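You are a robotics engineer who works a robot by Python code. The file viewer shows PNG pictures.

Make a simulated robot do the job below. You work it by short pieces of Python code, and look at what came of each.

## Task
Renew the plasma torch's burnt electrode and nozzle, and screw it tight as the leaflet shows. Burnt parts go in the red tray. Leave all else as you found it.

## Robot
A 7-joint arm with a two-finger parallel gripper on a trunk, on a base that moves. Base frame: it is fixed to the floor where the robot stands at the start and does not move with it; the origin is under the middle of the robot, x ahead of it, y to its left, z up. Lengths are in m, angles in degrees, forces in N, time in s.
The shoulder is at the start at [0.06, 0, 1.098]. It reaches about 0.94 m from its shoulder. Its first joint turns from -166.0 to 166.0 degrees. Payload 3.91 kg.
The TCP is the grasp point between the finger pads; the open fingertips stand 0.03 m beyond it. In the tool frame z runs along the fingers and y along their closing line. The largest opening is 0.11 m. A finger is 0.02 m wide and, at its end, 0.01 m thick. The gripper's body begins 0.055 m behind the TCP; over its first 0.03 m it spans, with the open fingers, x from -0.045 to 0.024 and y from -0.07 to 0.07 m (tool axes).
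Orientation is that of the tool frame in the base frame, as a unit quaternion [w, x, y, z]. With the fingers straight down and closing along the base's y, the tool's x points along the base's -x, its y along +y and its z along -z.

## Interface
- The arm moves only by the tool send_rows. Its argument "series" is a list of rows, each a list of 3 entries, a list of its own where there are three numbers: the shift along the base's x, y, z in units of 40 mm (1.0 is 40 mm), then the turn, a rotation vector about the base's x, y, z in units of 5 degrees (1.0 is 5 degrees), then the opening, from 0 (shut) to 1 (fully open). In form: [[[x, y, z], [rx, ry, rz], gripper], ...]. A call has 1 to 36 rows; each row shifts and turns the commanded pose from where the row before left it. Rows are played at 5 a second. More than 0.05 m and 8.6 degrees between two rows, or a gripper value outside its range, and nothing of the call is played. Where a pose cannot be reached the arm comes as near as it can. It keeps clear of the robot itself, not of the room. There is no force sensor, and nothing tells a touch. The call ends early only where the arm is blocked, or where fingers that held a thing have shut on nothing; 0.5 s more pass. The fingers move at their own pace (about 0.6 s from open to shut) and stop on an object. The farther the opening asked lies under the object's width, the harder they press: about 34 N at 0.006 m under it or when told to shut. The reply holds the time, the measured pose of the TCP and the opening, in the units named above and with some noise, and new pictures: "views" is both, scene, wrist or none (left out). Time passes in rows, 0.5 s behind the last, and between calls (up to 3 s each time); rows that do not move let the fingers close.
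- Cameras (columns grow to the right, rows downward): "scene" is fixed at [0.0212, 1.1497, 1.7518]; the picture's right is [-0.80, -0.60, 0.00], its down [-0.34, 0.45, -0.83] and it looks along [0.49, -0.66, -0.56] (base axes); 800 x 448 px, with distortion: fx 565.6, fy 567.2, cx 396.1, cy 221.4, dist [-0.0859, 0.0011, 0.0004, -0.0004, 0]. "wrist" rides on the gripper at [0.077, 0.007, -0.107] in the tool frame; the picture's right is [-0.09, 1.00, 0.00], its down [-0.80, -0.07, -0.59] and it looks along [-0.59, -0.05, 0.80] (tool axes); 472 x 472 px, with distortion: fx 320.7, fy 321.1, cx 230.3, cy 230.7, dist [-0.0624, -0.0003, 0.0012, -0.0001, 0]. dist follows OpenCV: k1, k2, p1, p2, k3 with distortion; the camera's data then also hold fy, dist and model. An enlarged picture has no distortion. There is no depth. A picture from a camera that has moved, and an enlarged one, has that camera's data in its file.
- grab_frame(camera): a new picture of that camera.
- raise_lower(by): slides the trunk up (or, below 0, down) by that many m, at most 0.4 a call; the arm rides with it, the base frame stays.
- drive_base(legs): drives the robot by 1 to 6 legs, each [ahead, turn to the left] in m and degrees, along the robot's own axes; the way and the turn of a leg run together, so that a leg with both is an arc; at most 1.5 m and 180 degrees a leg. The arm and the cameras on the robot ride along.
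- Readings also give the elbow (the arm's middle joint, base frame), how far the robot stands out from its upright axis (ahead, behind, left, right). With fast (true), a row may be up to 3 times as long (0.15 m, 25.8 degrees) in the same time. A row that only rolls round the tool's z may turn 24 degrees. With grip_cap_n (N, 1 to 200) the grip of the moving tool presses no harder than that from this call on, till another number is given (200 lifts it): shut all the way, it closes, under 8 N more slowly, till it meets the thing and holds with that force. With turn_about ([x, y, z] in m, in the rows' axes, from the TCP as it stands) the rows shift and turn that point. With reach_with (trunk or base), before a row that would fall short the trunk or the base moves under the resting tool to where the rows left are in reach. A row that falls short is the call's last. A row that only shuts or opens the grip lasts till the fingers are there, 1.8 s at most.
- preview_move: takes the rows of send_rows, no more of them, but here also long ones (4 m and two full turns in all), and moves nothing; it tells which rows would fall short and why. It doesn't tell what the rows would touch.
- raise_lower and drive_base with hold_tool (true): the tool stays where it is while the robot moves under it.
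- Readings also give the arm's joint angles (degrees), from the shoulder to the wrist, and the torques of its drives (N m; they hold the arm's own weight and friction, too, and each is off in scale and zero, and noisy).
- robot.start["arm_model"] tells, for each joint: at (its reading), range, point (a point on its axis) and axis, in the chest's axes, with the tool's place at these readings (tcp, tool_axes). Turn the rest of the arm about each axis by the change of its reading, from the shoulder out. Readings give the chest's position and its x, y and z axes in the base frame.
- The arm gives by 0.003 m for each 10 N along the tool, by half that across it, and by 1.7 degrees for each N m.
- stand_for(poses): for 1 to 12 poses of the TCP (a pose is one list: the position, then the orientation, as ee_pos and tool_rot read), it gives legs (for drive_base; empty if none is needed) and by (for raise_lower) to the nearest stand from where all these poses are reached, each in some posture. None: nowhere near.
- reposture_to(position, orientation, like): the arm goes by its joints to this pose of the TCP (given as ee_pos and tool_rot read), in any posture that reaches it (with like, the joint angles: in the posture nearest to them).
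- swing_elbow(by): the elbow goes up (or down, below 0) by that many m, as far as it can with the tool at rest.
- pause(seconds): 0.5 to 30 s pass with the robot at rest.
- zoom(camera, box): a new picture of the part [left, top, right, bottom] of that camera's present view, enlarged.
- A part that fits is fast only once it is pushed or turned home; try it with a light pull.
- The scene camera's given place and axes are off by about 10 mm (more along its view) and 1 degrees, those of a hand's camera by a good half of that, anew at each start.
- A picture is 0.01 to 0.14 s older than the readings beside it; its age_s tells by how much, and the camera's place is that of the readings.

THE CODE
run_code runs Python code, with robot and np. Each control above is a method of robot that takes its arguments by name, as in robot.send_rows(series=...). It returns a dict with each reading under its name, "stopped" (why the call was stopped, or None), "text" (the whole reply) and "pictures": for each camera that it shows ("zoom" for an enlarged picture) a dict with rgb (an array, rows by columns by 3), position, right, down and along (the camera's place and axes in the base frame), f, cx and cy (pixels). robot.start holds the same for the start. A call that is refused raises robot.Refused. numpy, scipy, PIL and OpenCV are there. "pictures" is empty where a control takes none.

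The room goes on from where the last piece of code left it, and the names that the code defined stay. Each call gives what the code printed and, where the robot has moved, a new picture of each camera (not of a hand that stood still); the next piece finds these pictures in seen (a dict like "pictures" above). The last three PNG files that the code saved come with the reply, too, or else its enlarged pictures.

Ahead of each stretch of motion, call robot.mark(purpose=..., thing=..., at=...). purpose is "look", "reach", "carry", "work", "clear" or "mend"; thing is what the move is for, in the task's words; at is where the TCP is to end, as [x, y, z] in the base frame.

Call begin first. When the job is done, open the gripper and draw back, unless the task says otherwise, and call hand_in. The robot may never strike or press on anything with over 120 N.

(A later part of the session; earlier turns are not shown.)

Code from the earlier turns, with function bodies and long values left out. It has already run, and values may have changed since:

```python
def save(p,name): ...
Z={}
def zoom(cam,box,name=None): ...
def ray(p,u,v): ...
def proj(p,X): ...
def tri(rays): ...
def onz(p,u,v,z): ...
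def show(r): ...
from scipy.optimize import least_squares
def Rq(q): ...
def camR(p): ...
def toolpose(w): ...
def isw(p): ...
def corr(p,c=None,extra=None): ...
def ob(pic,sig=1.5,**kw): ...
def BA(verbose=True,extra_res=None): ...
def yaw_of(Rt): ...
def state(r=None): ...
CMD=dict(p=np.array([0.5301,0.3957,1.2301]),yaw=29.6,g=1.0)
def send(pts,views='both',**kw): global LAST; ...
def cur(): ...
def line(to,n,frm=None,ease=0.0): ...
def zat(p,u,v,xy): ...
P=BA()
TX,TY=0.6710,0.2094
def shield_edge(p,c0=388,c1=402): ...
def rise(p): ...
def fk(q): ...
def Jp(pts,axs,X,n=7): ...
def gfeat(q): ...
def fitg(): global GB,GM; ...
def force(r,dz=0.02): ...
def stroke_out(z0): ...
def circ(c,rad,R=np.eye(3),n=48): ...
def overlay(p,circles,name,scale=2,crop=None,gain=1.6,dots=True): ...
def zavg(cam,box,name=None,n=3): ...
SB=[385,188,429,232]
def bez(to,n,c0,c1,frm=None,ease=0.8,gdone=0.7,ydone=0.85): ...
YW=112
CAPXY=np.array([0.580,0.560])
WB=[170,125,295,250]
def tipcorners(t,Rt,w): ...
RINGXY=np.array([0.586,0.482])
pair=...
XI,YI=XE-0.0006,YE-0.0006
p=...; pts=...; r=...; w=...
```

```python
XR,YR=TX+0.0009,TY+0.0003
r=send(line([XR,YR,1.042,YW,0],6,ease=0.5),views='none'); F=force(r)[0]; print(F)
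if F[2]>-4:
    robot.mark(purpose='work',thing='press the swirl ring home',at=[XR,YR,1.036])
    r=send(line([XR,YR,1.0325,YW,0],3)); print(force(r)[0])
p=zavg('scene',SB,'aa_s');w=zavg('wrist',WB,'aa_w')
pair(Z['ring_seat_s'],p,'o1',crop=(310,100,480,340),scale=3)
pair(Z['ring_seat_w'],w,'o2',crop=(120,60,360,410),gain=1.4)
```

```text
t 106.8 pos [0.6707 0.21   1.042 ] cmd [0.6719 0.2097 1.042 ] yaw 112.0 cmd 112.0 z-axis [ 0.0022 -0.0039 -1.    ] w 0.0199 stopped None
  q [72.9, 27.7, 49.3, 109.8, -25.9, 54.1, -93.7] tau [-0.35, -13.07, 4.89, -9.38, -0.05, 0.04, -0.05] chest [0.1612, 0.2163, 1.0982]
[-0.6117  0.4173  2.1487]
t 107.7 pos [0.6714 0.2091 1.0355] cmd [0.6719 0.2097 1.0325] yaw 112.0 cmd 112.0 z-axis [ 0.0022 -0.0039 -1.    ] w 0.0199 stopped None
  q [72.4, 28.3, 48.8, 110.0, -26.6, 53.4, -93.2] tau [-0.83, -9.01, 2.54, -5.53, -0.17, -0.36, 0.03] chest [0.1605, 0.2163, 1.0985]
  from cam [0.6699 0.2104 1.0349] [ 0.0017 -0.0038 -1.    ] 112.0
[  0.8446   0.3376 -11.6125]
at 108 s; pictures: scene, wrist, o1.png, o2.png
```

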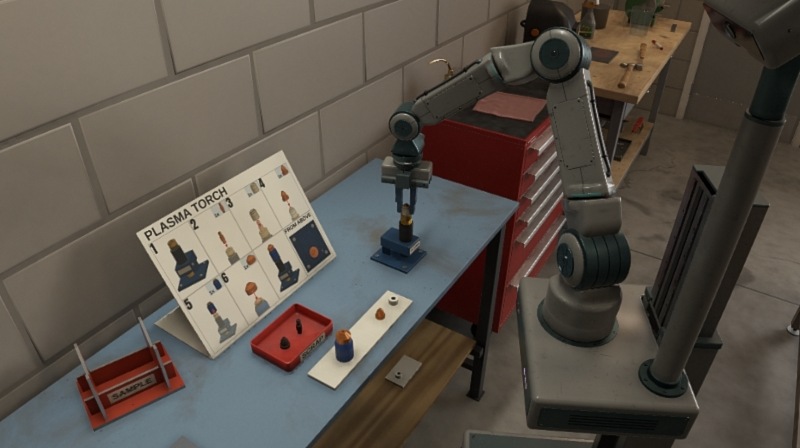

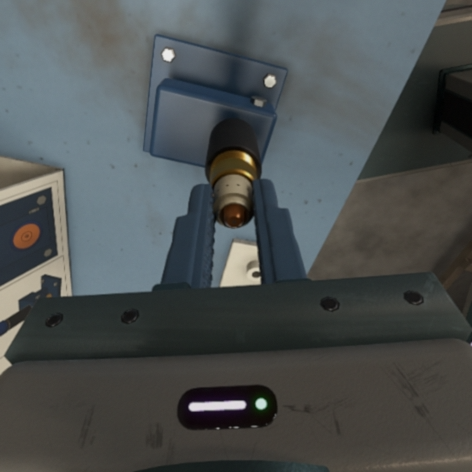

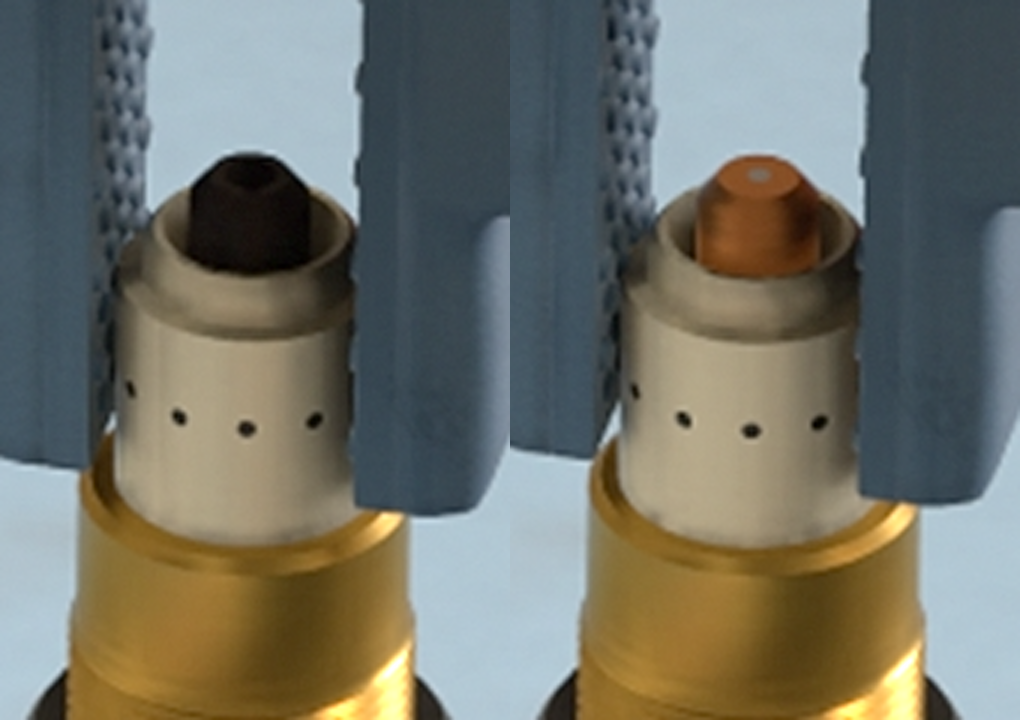

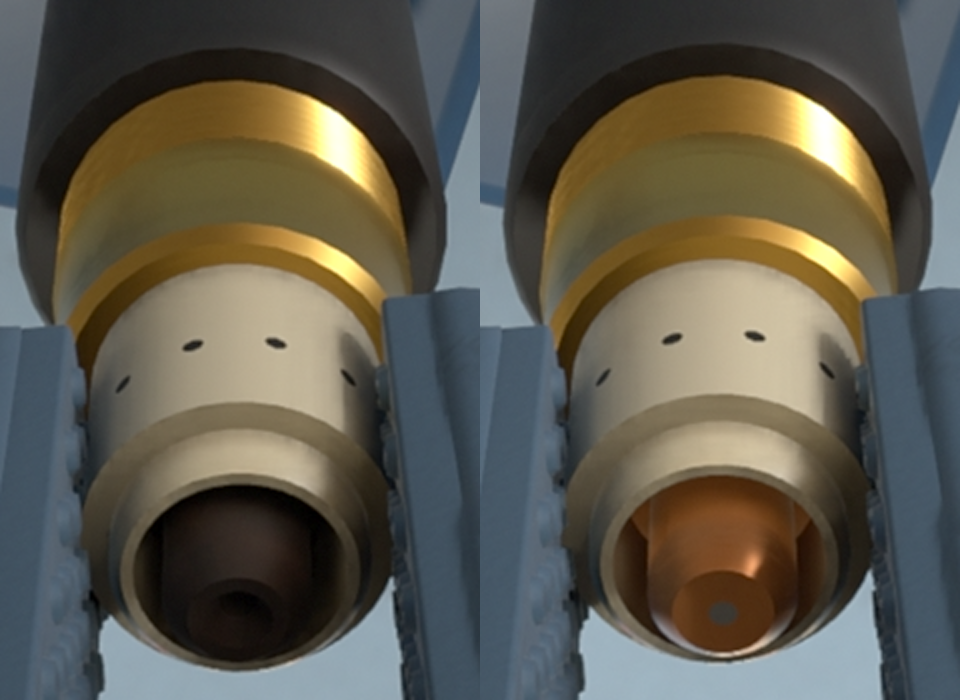

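```python
a=onz(corr(Z['q_noz']),254.3,290,0.8912);b=onz(corr(Z['y_noz']),245.5,286,0.8912);print(a,b,P['noztip'])
NN=(a[:2]+b[:2]+P['noztip'][:2])/3+[0.0013,0.0]
robot.mark(purpose='clear',thing='swirl ring',at=[XR,YR,1.036])
r=send([[XR,YR,1.035,YW,0.32]],views='none')
robot.mark(purpose='reach',thing='new nozzle',at=[float(NN[0]),float(NN[1]),0.902])
pts=bez([*NN,0.9025,YW,0.32],15,[0,0,0.12],[0,0.0,0.17])
r=send(pts); print(force(r)[0])
w=zavg('wrist',WB,'ab_w')
pair(Z['noz_seat_w'],w,'o2',crop=(100,150,380,420),gain=1.4)
zoom('scene',[357,290,405,332],'ab_s');
p=zavg('scene',SB,'st_ring2')
pair(Z['st_ring'],p,'o1',crop=(310,120,480,320),scale=3)
```

```text
[0.5893 0.4245 0.8912] [0.5889 0.4253 0.8912] [0.5896 0.4222 0.8914]
t 108.3 pos [0.6709 0.2101 1.0352] cmd [0.6719 0.2097 1.035 ] yaw 112.0 cmd 112.0 z-axis [ 0.0022 -0.0039 -1.    ] w 0.0356 stopped None
  q [72.4, 28.2, 48.7, 110.2, -26.5, 53.3, -93.2] tau [-0.43, -13.28, 4.81, -8.85, -0.08, -0.17, -0.02] chest [0.161, 0.2163, 1.0981]
t 111.6 pos [0.5914 0.4246 0.9016] cmd [0.5906 0.424  0.9025] yaw 112.0 cmd 112.0 z-axis [-0.0044  0.0006 -1.    ] w 0.0356 stopped None
  q [34.9, 37.0, 37.1, 122.6, -40.9, 33.4, -50.3] tau [-0.14, -14.98, 4.65, -5.84, -0.11, -0.1, -0.01] chest [0.1613, 0.2165, 1.098]
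  from cam [0.5894 0.425  0.9013] [-0.0018 -0.0003 -1.    ] 112.1
[-0.9915  0.0123  3.0968]
at 112 s; pictures: scene, wrist, o2.png, ab_s.png, o1.png
```

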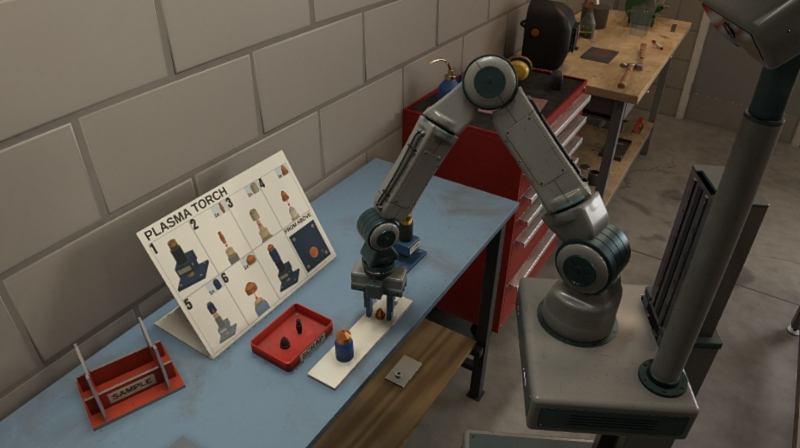

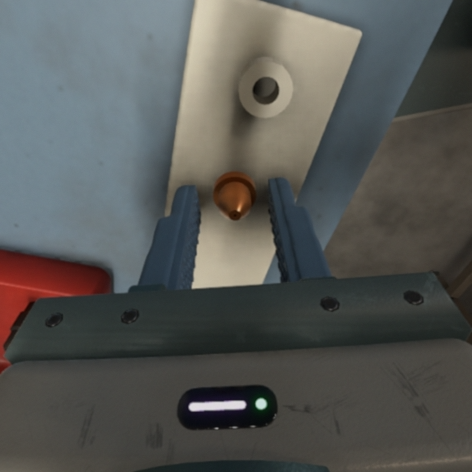

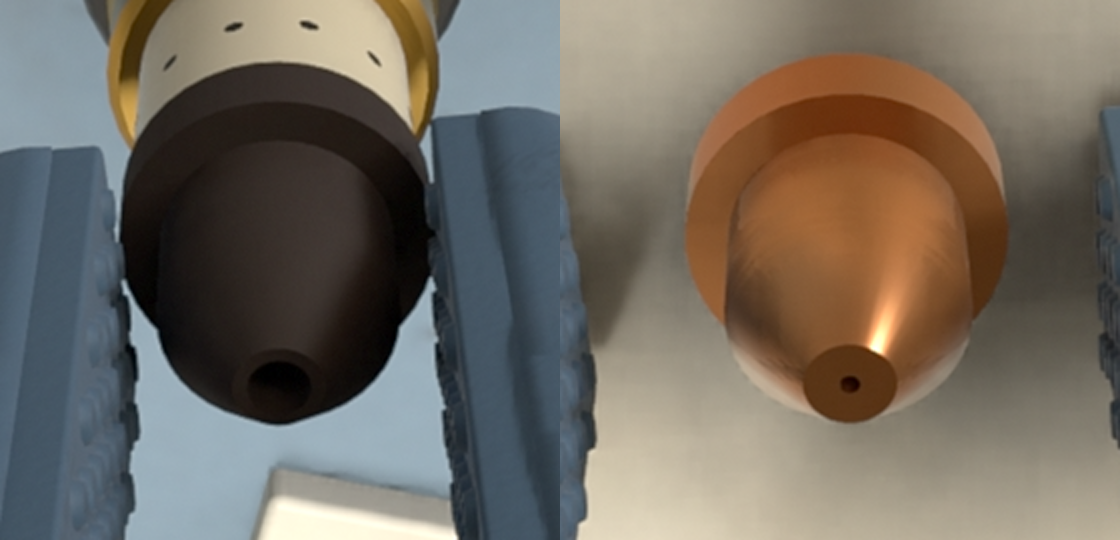

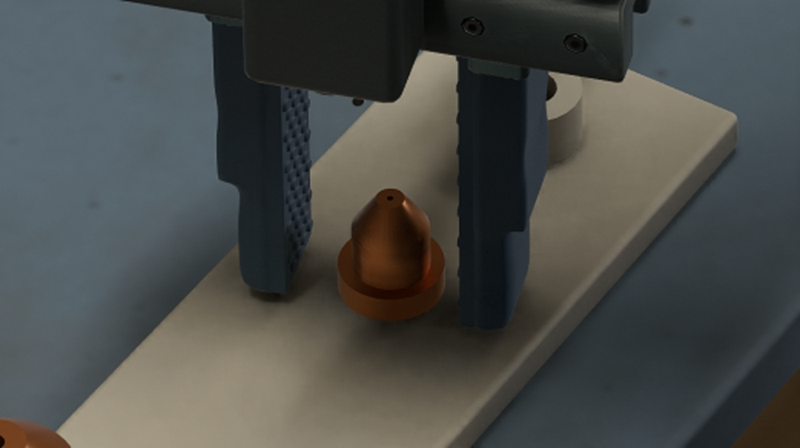

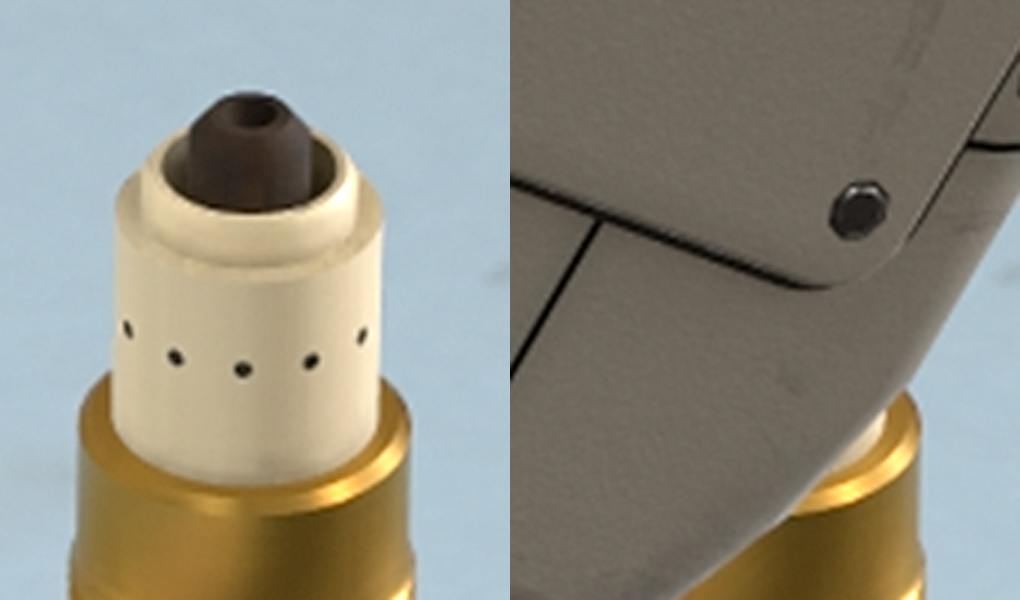

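```python
N2=NN+[0.0,-0.002]
r=send([[*N2,0.9025,YW,0.26],[*N2,0.9025,YW,0.0]]); print(force(r)[0])
zoom('wrist',WB,'ac_w0')
if 0.019<r['gripper_width']<0.024:
    robot.mark(purpose='carry',thing='new nozzle onto the swirl ring',at=[TX,TY,1.051])
    pts=bez([XR,YR,1.068,YW,0],15,[0,0,0.17],[0,0,0.08])
    r=send(pts); print(force(r)[0])
    p=zavg('scene',SB,'ac_s');w=zavg('wrist',WB,'ac_w')
    pair(Z['noz_seat_s'],p,'o1',crop=(310,20,480,300),scale=3)
    pair(Z['noz_seat_w'],w,'o2',crop=(120,40,360,400),gain=1.4)
```

```text
t 112.7 pos [0.5898 0.4219 0.9007] cmd [0.5906 0.422  0.9025] yaw 112.0 cmd 112.0 z-axis [-0.0017  0.0011 -1.    ] w 0.021 stopped None
  q [35.1, 36.8, 37.0, 122.9, -41.0, 33.2, -50.4] tau [-0.47, -14.59, 4.52, -5.93, -0.04, 0.03, -0.04] chest [0.1611, 0.2164, 1.098]
  from cam [0.5904 0.4236 0.9009] [-0.0007  0.0007 -1.    ] 112.0
[-1.3961 -0.0263  2.813 ]
t 116.1 pos [0.672  0.209  1.0675] cmd [0.6719 0.2097 1.068 ] yaw 112.0 cmd 112.0 z-axis [-0.0017  0.0011 -1.    ] w 0.021 stopped None
  q [74.5, 25.8, 51.1, 107.8, -23.6, 57.7, -95.6] tau [-0.63, -12.72, 4.52, -9.96, -0.11, -0.12, 0.01] chest [0.1611, 0.2163, 1.0986]
  from cam [0.671  0.2094 1.0655] [-0.0006  0.0008 -1.    ] 112.1
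[0.1435 0.3657 1.9686]
at 116 s; pictures: scene, wrist, ac_w0.png, o1.png, o2.png
```

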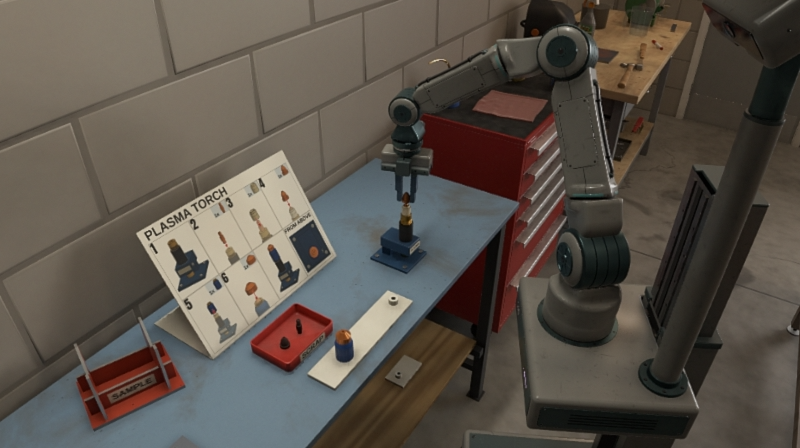

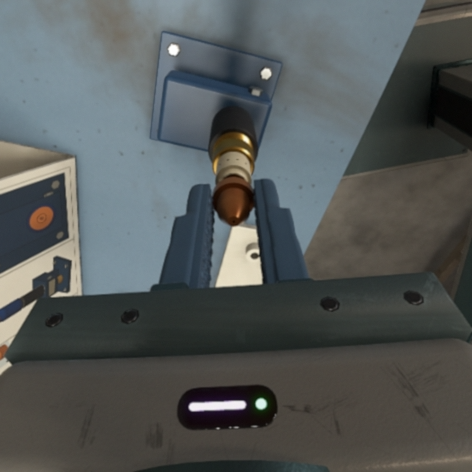

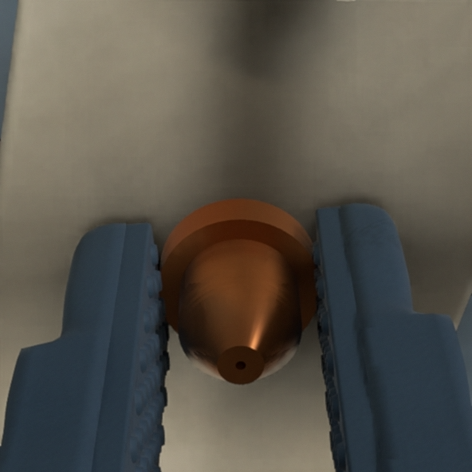

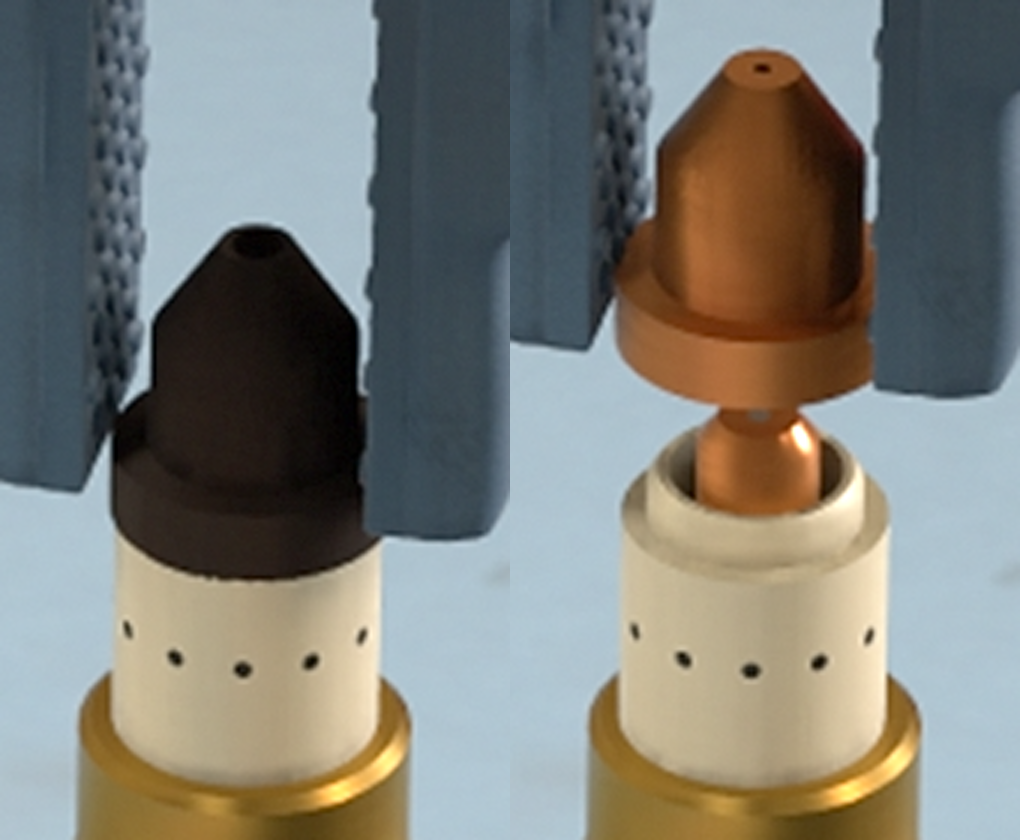

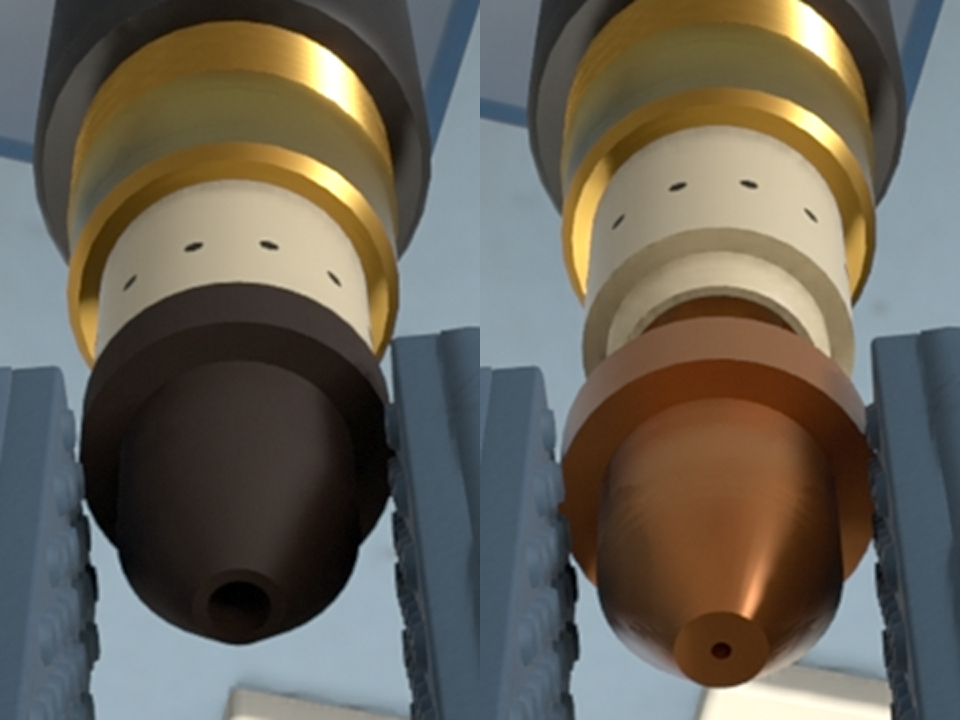

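```python
def apex(p,c,rad,e=np.zeros(3),which='top'):
    uv=proj(corr(p,None,e),circ(c,rad,n=360))
    return (uv[:,0].min()+uv[:,0].max())/2,(uv[:,1].min() if which=='top' else uv[:,1].max()),uv[:,0].max()-uv[:,0].min()
def solve_noz(pw,ps,brass,fl_w,fl_s):
    def res(x):
        e=x[:3];c=np.array([TX,TY,1.016])+x[3:]
        a=apex(pw,[TX,TY,0.996],0.013,e);b=apex(pw,c,0.01115,e);s=apex(ps,c,0.01115,which='bot')
        return np.r_[a[0]-brass[0],a[1]-brass[1],b[0]-fl_w[0],b[1]-fl_w[1],s[0]-fl_s[0],s[1]-fl_s[1],e/0.002]
    s=least_squares(res,np.zeros(6),x_scale=0.001);print(s.x*1000,s.fun[:6])
solve_noz(Z['noz_seat_w'],Z['noz_seat_s'],(233/2+120,142/2+40),(235/2+120,283/2+40),(253/3+310,578/3+20))
solve_noz(Z['ac_w'],Z['ac_s'],(239/2+120,88/2+40),(237/2+120,316/2+40),(248/3+310,408/3+20))
```

```text
[-0.2477 -1.0137 -0.5407 -0.1096 -0.3965  0.5521] [-0.4205  0.0701  0.4022 -0.0998 -0.6774 -0.1001]
[ 0.3567 -0.5827 -0.4687  0.3669 -0.0739 16.1813] [-0.3289  0.0492  0.2742 -0.0692 -0.4679 -0.0686]
at 116 s; pictures: none, as the robot has not moved
```

```python
XN,YN=XR-0.0002,YR+0.0001
r=send(line([XN,YN,1.0532,YW,0],4,ease=0.5),views='none'); F=force(r)[0]; print(F)
if F[2]>-3:
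    robot.mark(purpose='work',thing='press the new nozzle home',at=[XN,YN,1.051])
    r=send(line([XN,YN,1.0485,YW,0],2)); print(force(r)[0])
p=zavg('scene',SB,'ad_s');w=zavg('wrist',WB,'ad_w')
pair(Z['noz_seat_s'],p,'o1',crop=(310,60,480,300),scale=3)
pair(Z['noz_seat_w'],w,'o2',crop=(120,40,360,400),gain=1.4)
```

```text
t 117.3 pos [0.6697 0.2102 1.0524] cmd [0.6717 0.2098 1.0532] yaw 112.0 cmd 112.0 z-axis [-0.0017  0.0011 -1.    ] w 0.021 stopped None
  q [73.6, 26.9, 50.1, 109.0, -24.7, 55.7, -94.7] tau [-0.55, -12.69, 4.48, -9.31, -0.12, -0.13, -0.01] chest [0.1611, 0.2163, 1.0986]
[0.094  0.3349 0.9116]
t 117.9 pos [0.671  0.2102 1.0511] cmd [0.6717 0.2098 1.0485] yaw 112.0 cmd 112.0 z-axis [ 0.0028  0.0005 -1.    ] w 0.021 stopped None
  q [73.4, 27.0, 49.9, 109.1, -25.0, 55.4, -94.5] tau [-0.84, -9.61, 3.12, -6.66, -0.11, -0.24, -0.01] chest [0.16, 0.2159, 1.0989]
  from cam [0.6713 0.2096 1.0492] [ 0.0022  0.0009 -1.    ] 112.1
[ 0.4453  0.5228 -8.394 ]
at 118 s; pictures: scene, wrist, o1.png, o2.png
```

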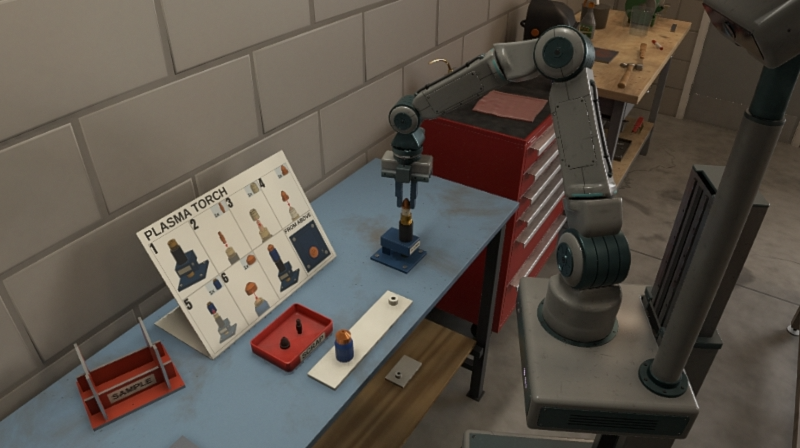

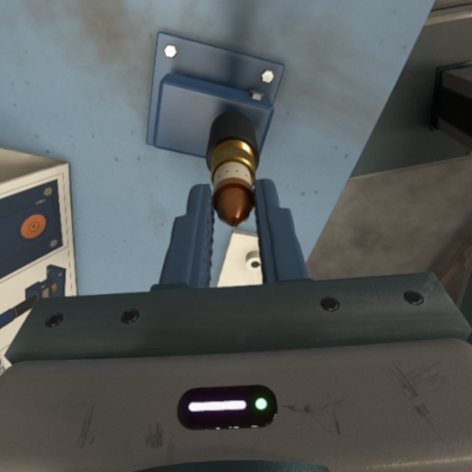

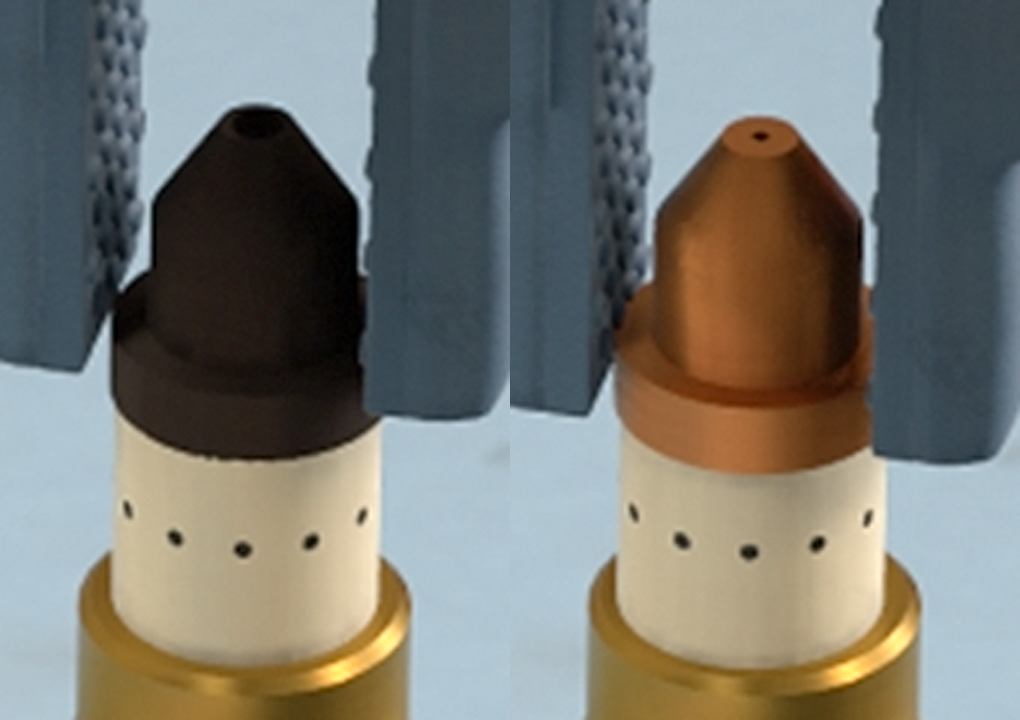

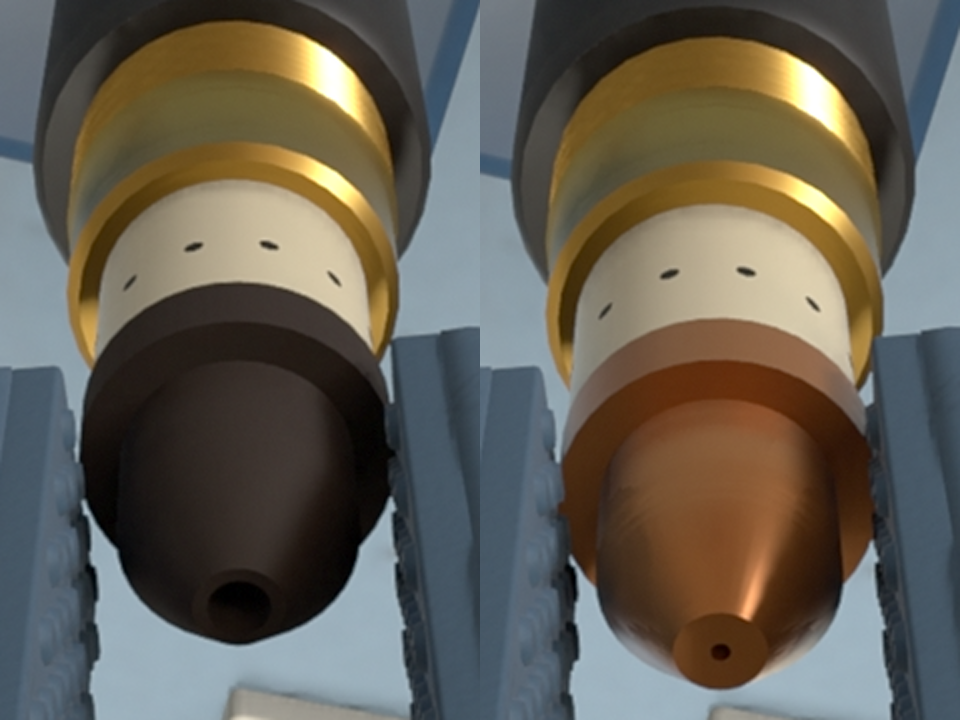

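```python
solve_noz(Z['ad_w'],Z['ad_s'],(234/2+120,161/2+40),(237/2+120,318/2+40),(246/3+310,473/3+60))
robot.mark(purpose='clear',thing='new nozzle',at=[XN,YN,1.051])
r=send([[XN-0.0001,YN-0.0005,1.0505,YW,0.0],[XN-0.0001,YN-0.0005,1.0505,YW,0.33]],views='none')
p=zavg('scene',SB,'ae_s');w=zavg('wrist',WB,'ae_w')
pair(Z['st_noz'],p,'o1',crop=(310,60,480,300),scale=3)
pair(Z['k_w'],w,'o2',crop=(120,40,360,400),gain=1.4)
```

```text
[-0.7318 -0.2073 -0.043  -0.4296  0.8011 -0.1122] [-0.0941  0.0302  0.113  -0.0282 -0.193  -0.0288]
t 118.6 pos [0.6691 0.2091 1.0489] cmd [0.6716 0.2093 1.0505] yaw 112.0 cmd 112.0 z-axis [ 0.0017 -0.0011 -1.    ] w 0.0358 stopped None
  q [73.4, 27.0, 49.9, 109.2, -25.0, 55.3, -94.5] tau [-0.25, -12.74, 4.73, -9.18, -0.04, -0.14, -0.03] chest [0.1604, 0.2159, 1.0986]
at 119 s; pictures: scene, wrist, o1.png, o2.png
```

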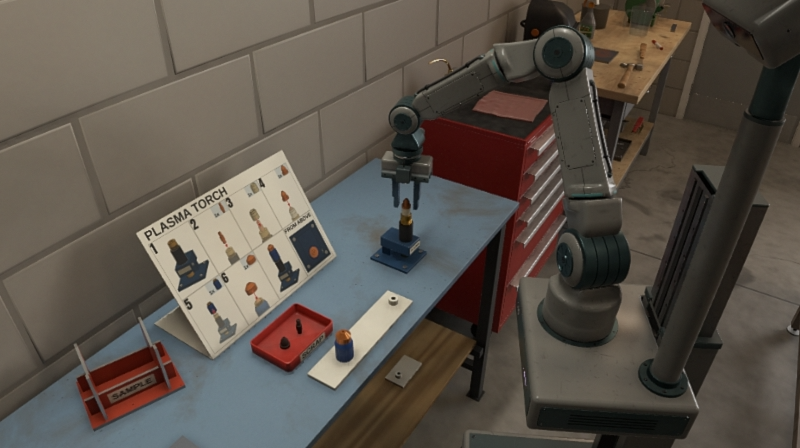

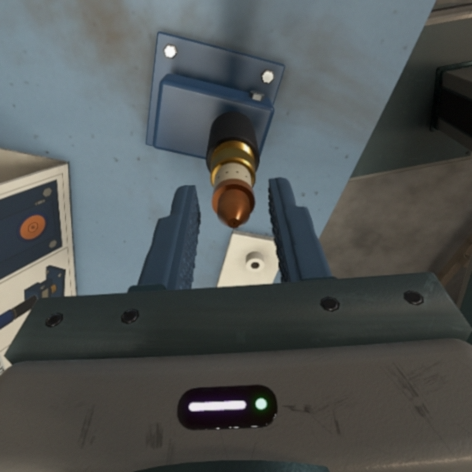

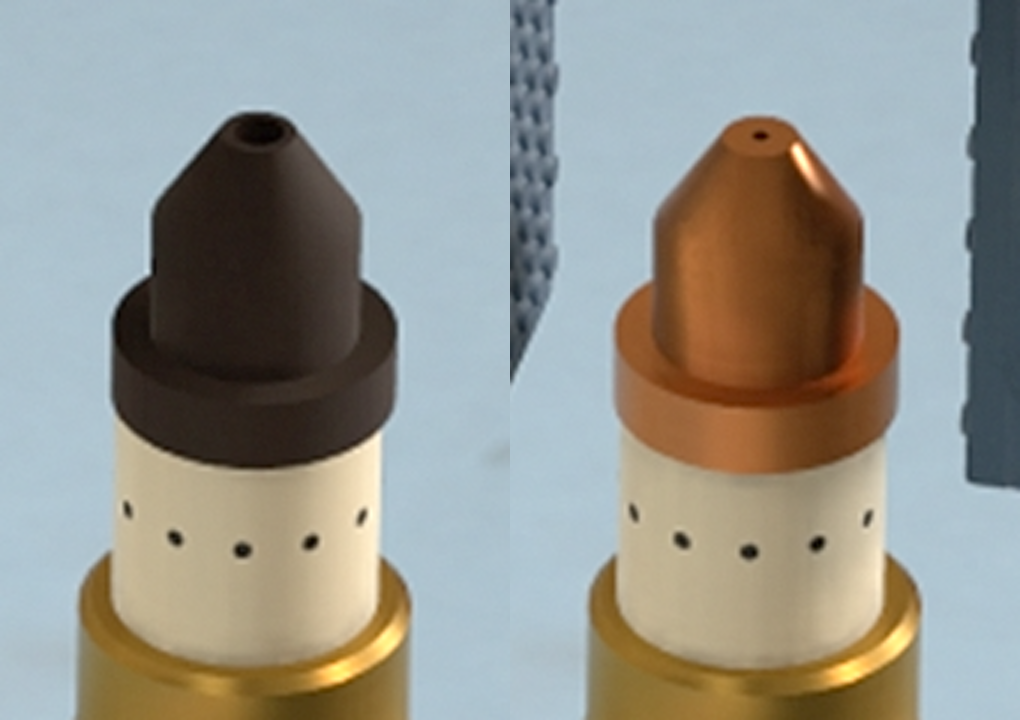

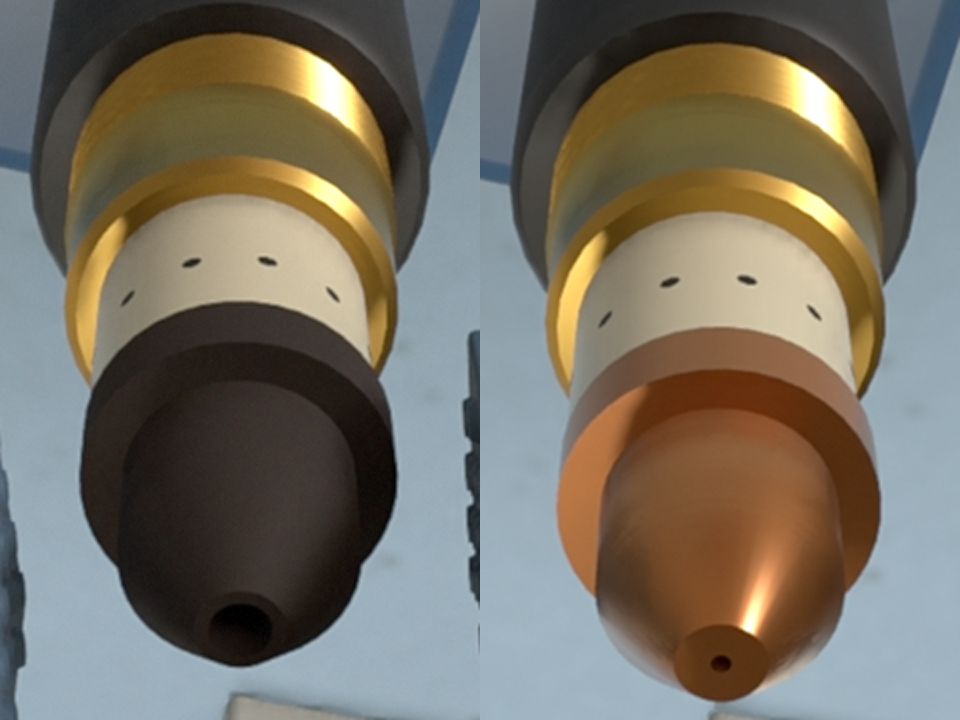

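```python
robot.mark(purpose='reach',thing='torch retaining cap with shield',at=[0.58,0.56,0.9035])
pts=bez([*CAPXY,0.9040,YW,0.48],17,[0,0,0.11],[0,0.0,0.2],gdone=0.5)
r=send(pts); print(force(r)[0])
w=zavg('wrist',[110,60,360,310],'af_w')
pair(Z['j_w'],w,'o2',crop=(100,170,380,440),gain=1.6)
zoom('scene',[310,310,380,380],'af_s');
p=zavg('scene',SB,'af_s2')
pair(Z['st_noz'],p,'o1',crop=(310,60,480,300),scale=3)
```

```text
t 122.5 pos [0.5788 0.5597 0.9039] cmd [0.58  0.56  0.904] yaw 111.9 cmd 112.0 z-axis [ 0.0033 -0.0022 -1.    ] w 0.0518 stopped None
  q [18.4, 43.6, 38.6, 109.8, -41.1, 41.3, -37.5] tau [-0.68, -16.18, 5.43, -6.83, -0.14, -0.13, 0.02] chest [0.1604, 0.2165, 1.098]
  from cam [0.5784 0.5599 0.9026] [ 0.0026 -0.0032 -1.    ] 112.0
[-0.5017  0.3937  0.2219]
at 122 s; pictures: scene, wrist, o2.png, af_s.png, o1.png
```

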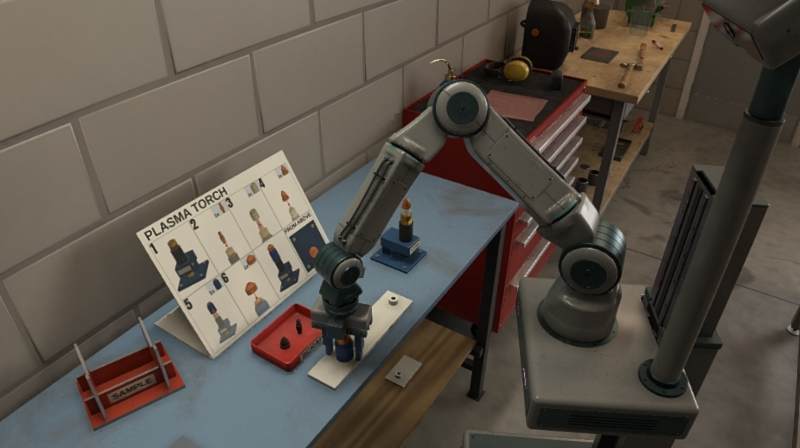

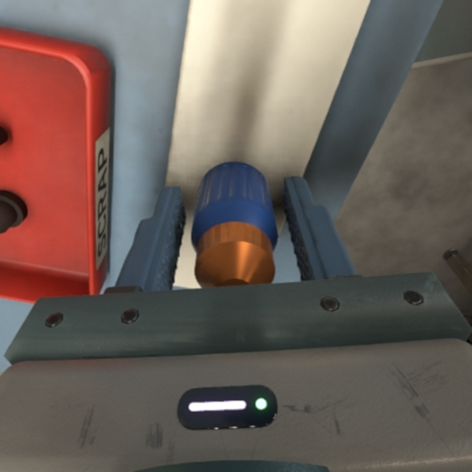

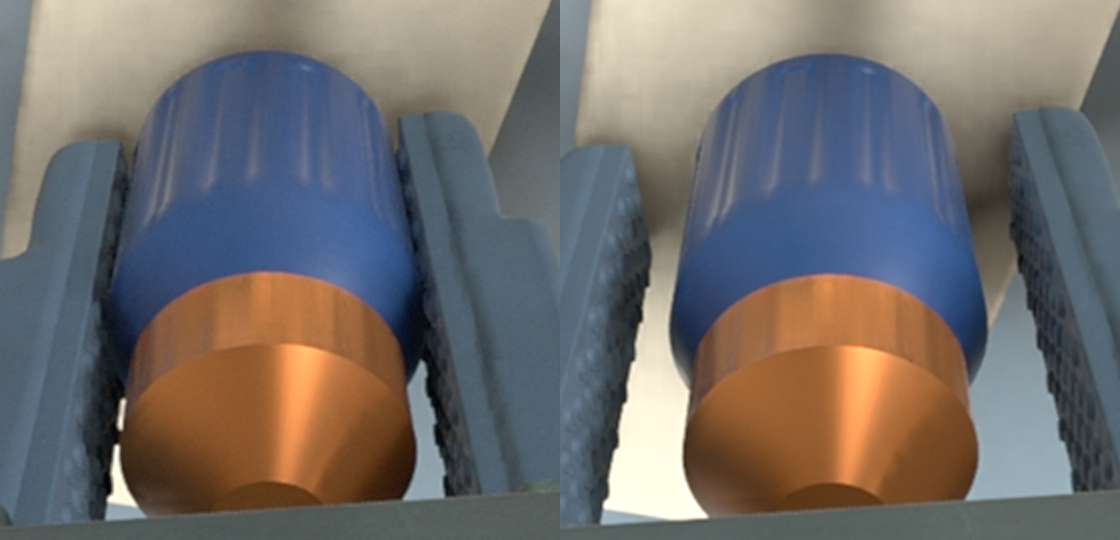

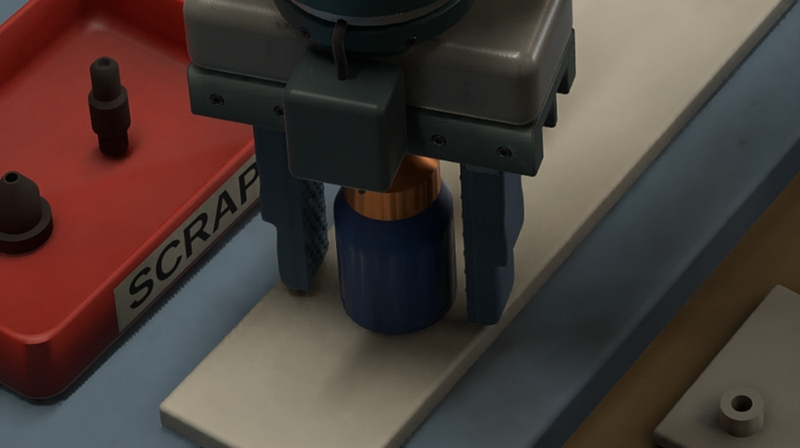

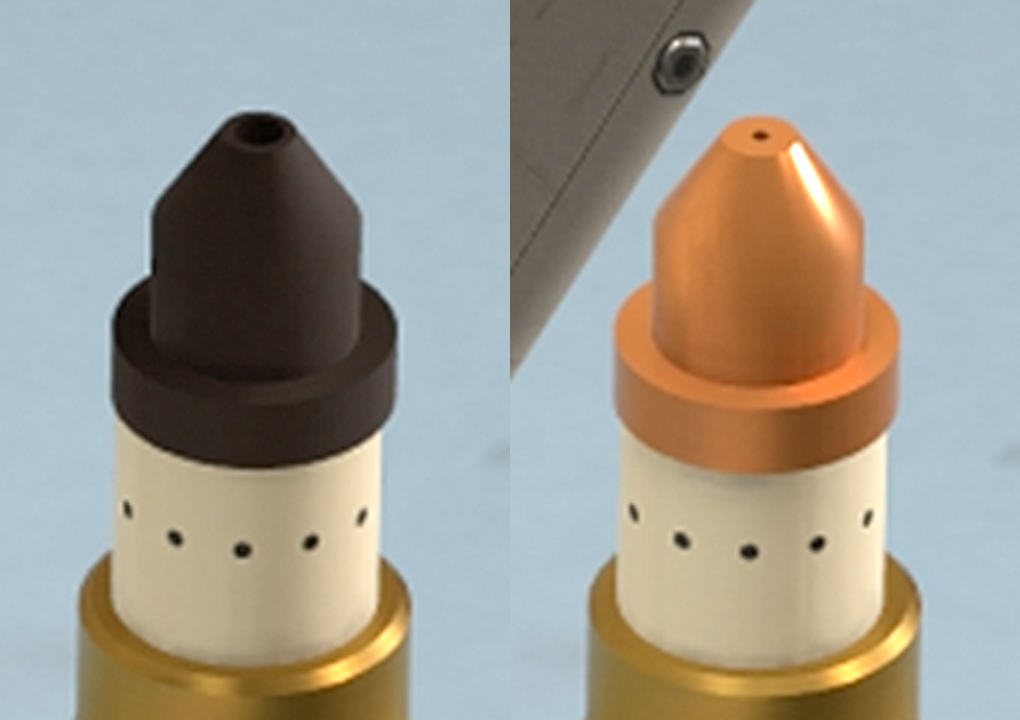

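```python
r=send([[*CAPXY,0.9040,YW,0.0]],grip_cap_n=200,views='none')
if 0.035<r['gripper_width']<0.040:
    robot.mark(purpose='carry',thing='retaining cap with shield onto the torch',at=[TX,TY,1.018])
    pts=bez([TX+0.0008,TY,1.088,196,0],18,[0,0,0.22],[0,0,0.08])
    print(np.array(pts)[-7:])
    r=send(pts); print(force(r)[0])
    p=zavg('scene',[385,178,429,222],'ag_s');w=zavg('wrist',[150,70,330,250],'ag_w')
    t,Rt=toolpose(w)
    zb=CMD['p'][2]-0.0005-0.0362
    C=[circ([TX,TY,z],rr) for z,rr in [(0.996,0.013),(zb+0.0012,0.0185),(zb+0.0492,0.0155)]]
    overlay(p,C,'o1',scale=3,crop=(250,0,550,400),gain=2.5)
    overlay(w,C,'o2',gain=1.8)
```

```text
t 123.0 pos [0.5788 0.5598 0.9042] cmd [0.58  0.56  0.904] yaw 111.9 cmd 112.0 z-axis [ 0.0033 -0.0022 -1.    ] w 0.037 stopped None
  q [18.3, 43.6, 38.6, 109.8, -41.1, 41.3, -37.5] tau [-0.5, -15.8, 5.63, -7.27, -0.02, 0.04, -0.09] chest [0.1605, 0.2165, 1.098]
[[  0.6427   0.3205   1.1229 177.8824   0.    ]
 [  0.6512   0.288    1.1251 183.3725   0.    ]
 [  0.6587   0.2593   1.1233 188.8627   0.    ]
 [  0.6649   0.2356   1.1175 194.3529   0.    ]
 [  0.6693   0.2188   1.1079 196.       0.    ]
 [  0.6714   0.2108   1.0963 196.       0.    ]
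 [  0.6718   0.2094   1.088  196.       0.    ]]
t 127.0 pos [0.672  0.2101 1.0882] cmd [0.6718 0.2094 1.088 ] yaw -164.1 cmd 196.0 z-axis [-0.002  -0.0003 -1.    ] w 0.0372 stopped None
  q [89.4, 41.4, 80.0, 106.1, -43.5, 71.4, -162.0] tau [-0.68, -12.72, 8.79, -8.64, -0.13, -0.17, 0.02] chest [0.1614, 0.2157, 1.0975]
  from cam [0.6714 0.2108 1.086 ] [-0.0002 -0.0002 -1.    ] -164.2
[-0.0373  0.6002  3.7577]
at 127 s; pictures: scene, wrist, o1.png, o2.png
```

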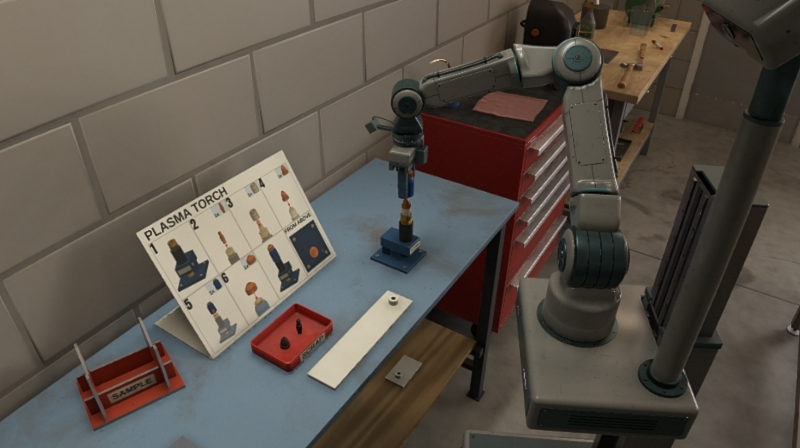

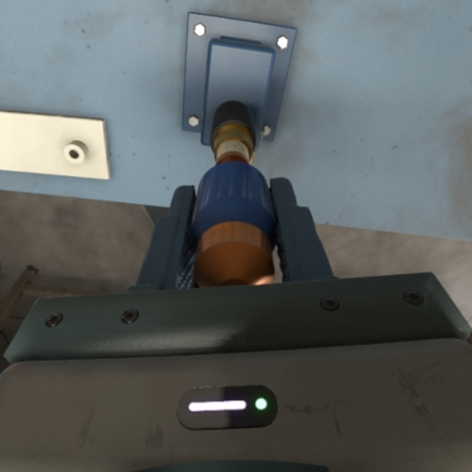

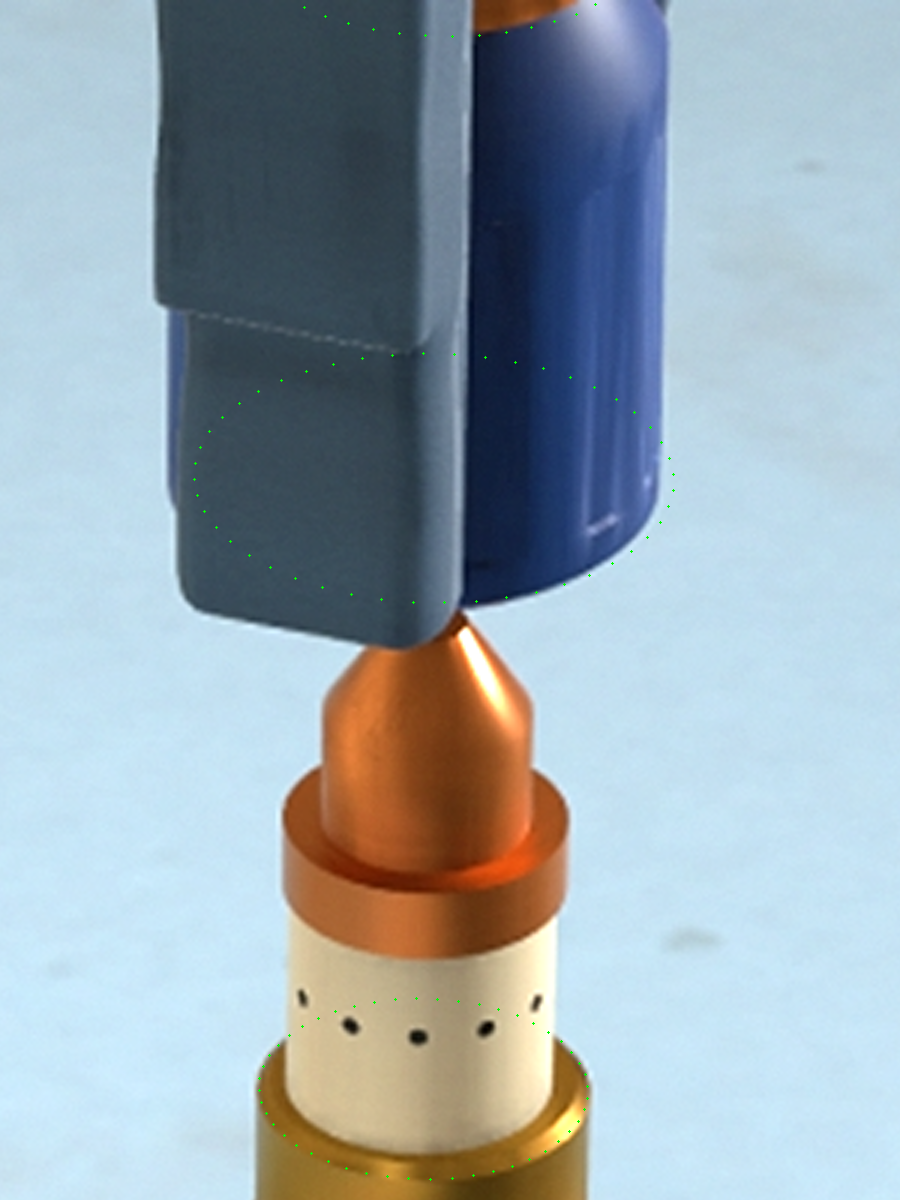

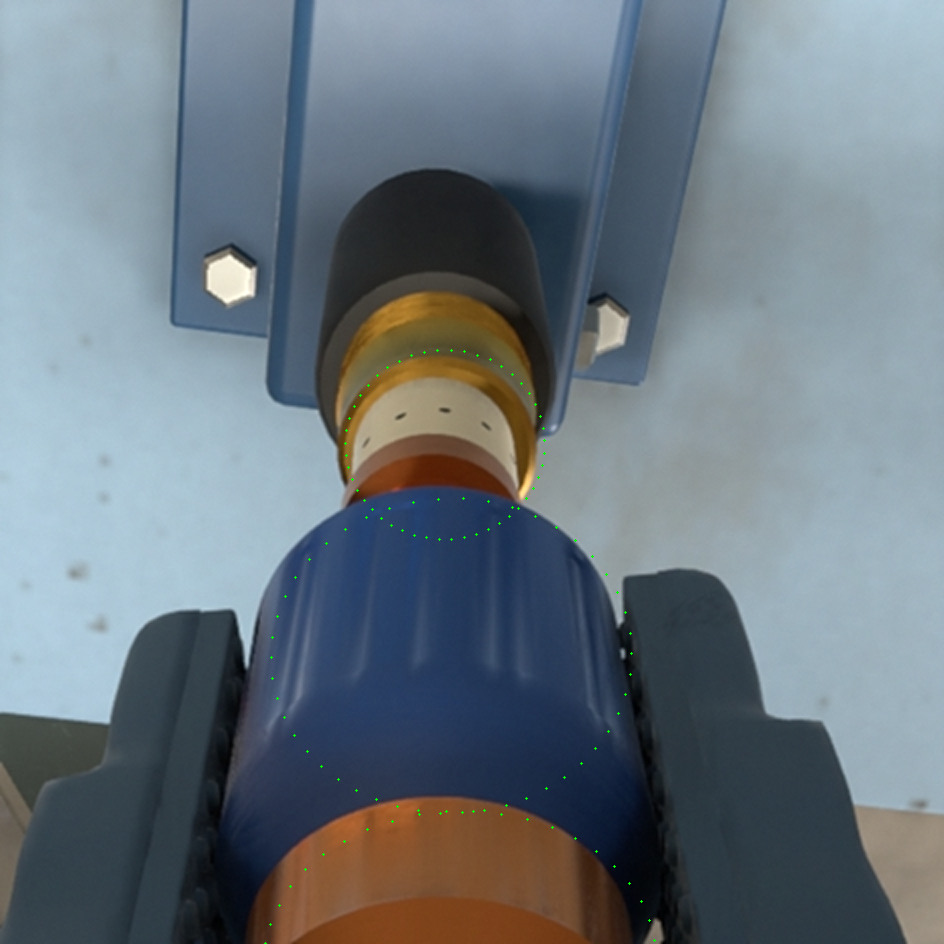

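```python
XC,YC=0.6706,0.2089
pts=[[XC,YC,1.081,196.5,0]]+line([XC,YC,1.038,197,0],6,frm=[XC,YC,1.081,196.5,0])
r=send(pts); print(force(r)[0])
def capcheck():
    p=zavg('scene',SB,'ah_s');w=zavg('wrist',[150,90,330,270],'ah_w')
    zb=CMD['p'][2]-0.0005-0.0362
    C=[circ([TX,TY,z],rr) for z,rr in [(0.9735,0.0172),(zb+0.0012,0.0188),(zb+0.0492,0.0155)]]
    overlay(p,C,'o1',scale=3,crop=(250,60,550,400),gain=2.5)
    overlay(w,C,'o2',gain=1.8)
    print('rise',[(185.69-x)/3.63 for x in shield_edge(p,420,430)])
capcheck()
```

```text
t 128.8 pos [0.6695 0.2088 1.0368] cmd [0.6706 0.2089 1.038 ] yaw -162.9 cmd 197.0 z-axis [ 0.002   0.0003 -1.    ] w 0.0372 stopped None
  q [87.8, 45.1, 76.3, 110.2, -48.7, 66.3, -159.8] tau [-0.13, -13.92, 9.78, -7.86, -0.02, -0.07, -0.08] chest [0.1599, 0.2161, 1.098]
  from cam [0.6695 0.2092 1.0361] [-0.0005 -0.0011 -1.    ] -162.9
[-0.9002  0.5055  5.93  ]
rise [np.float64(23.786245114997755)]
at 129 s; pictures: scene, wrist, o1.png, o2.png
```

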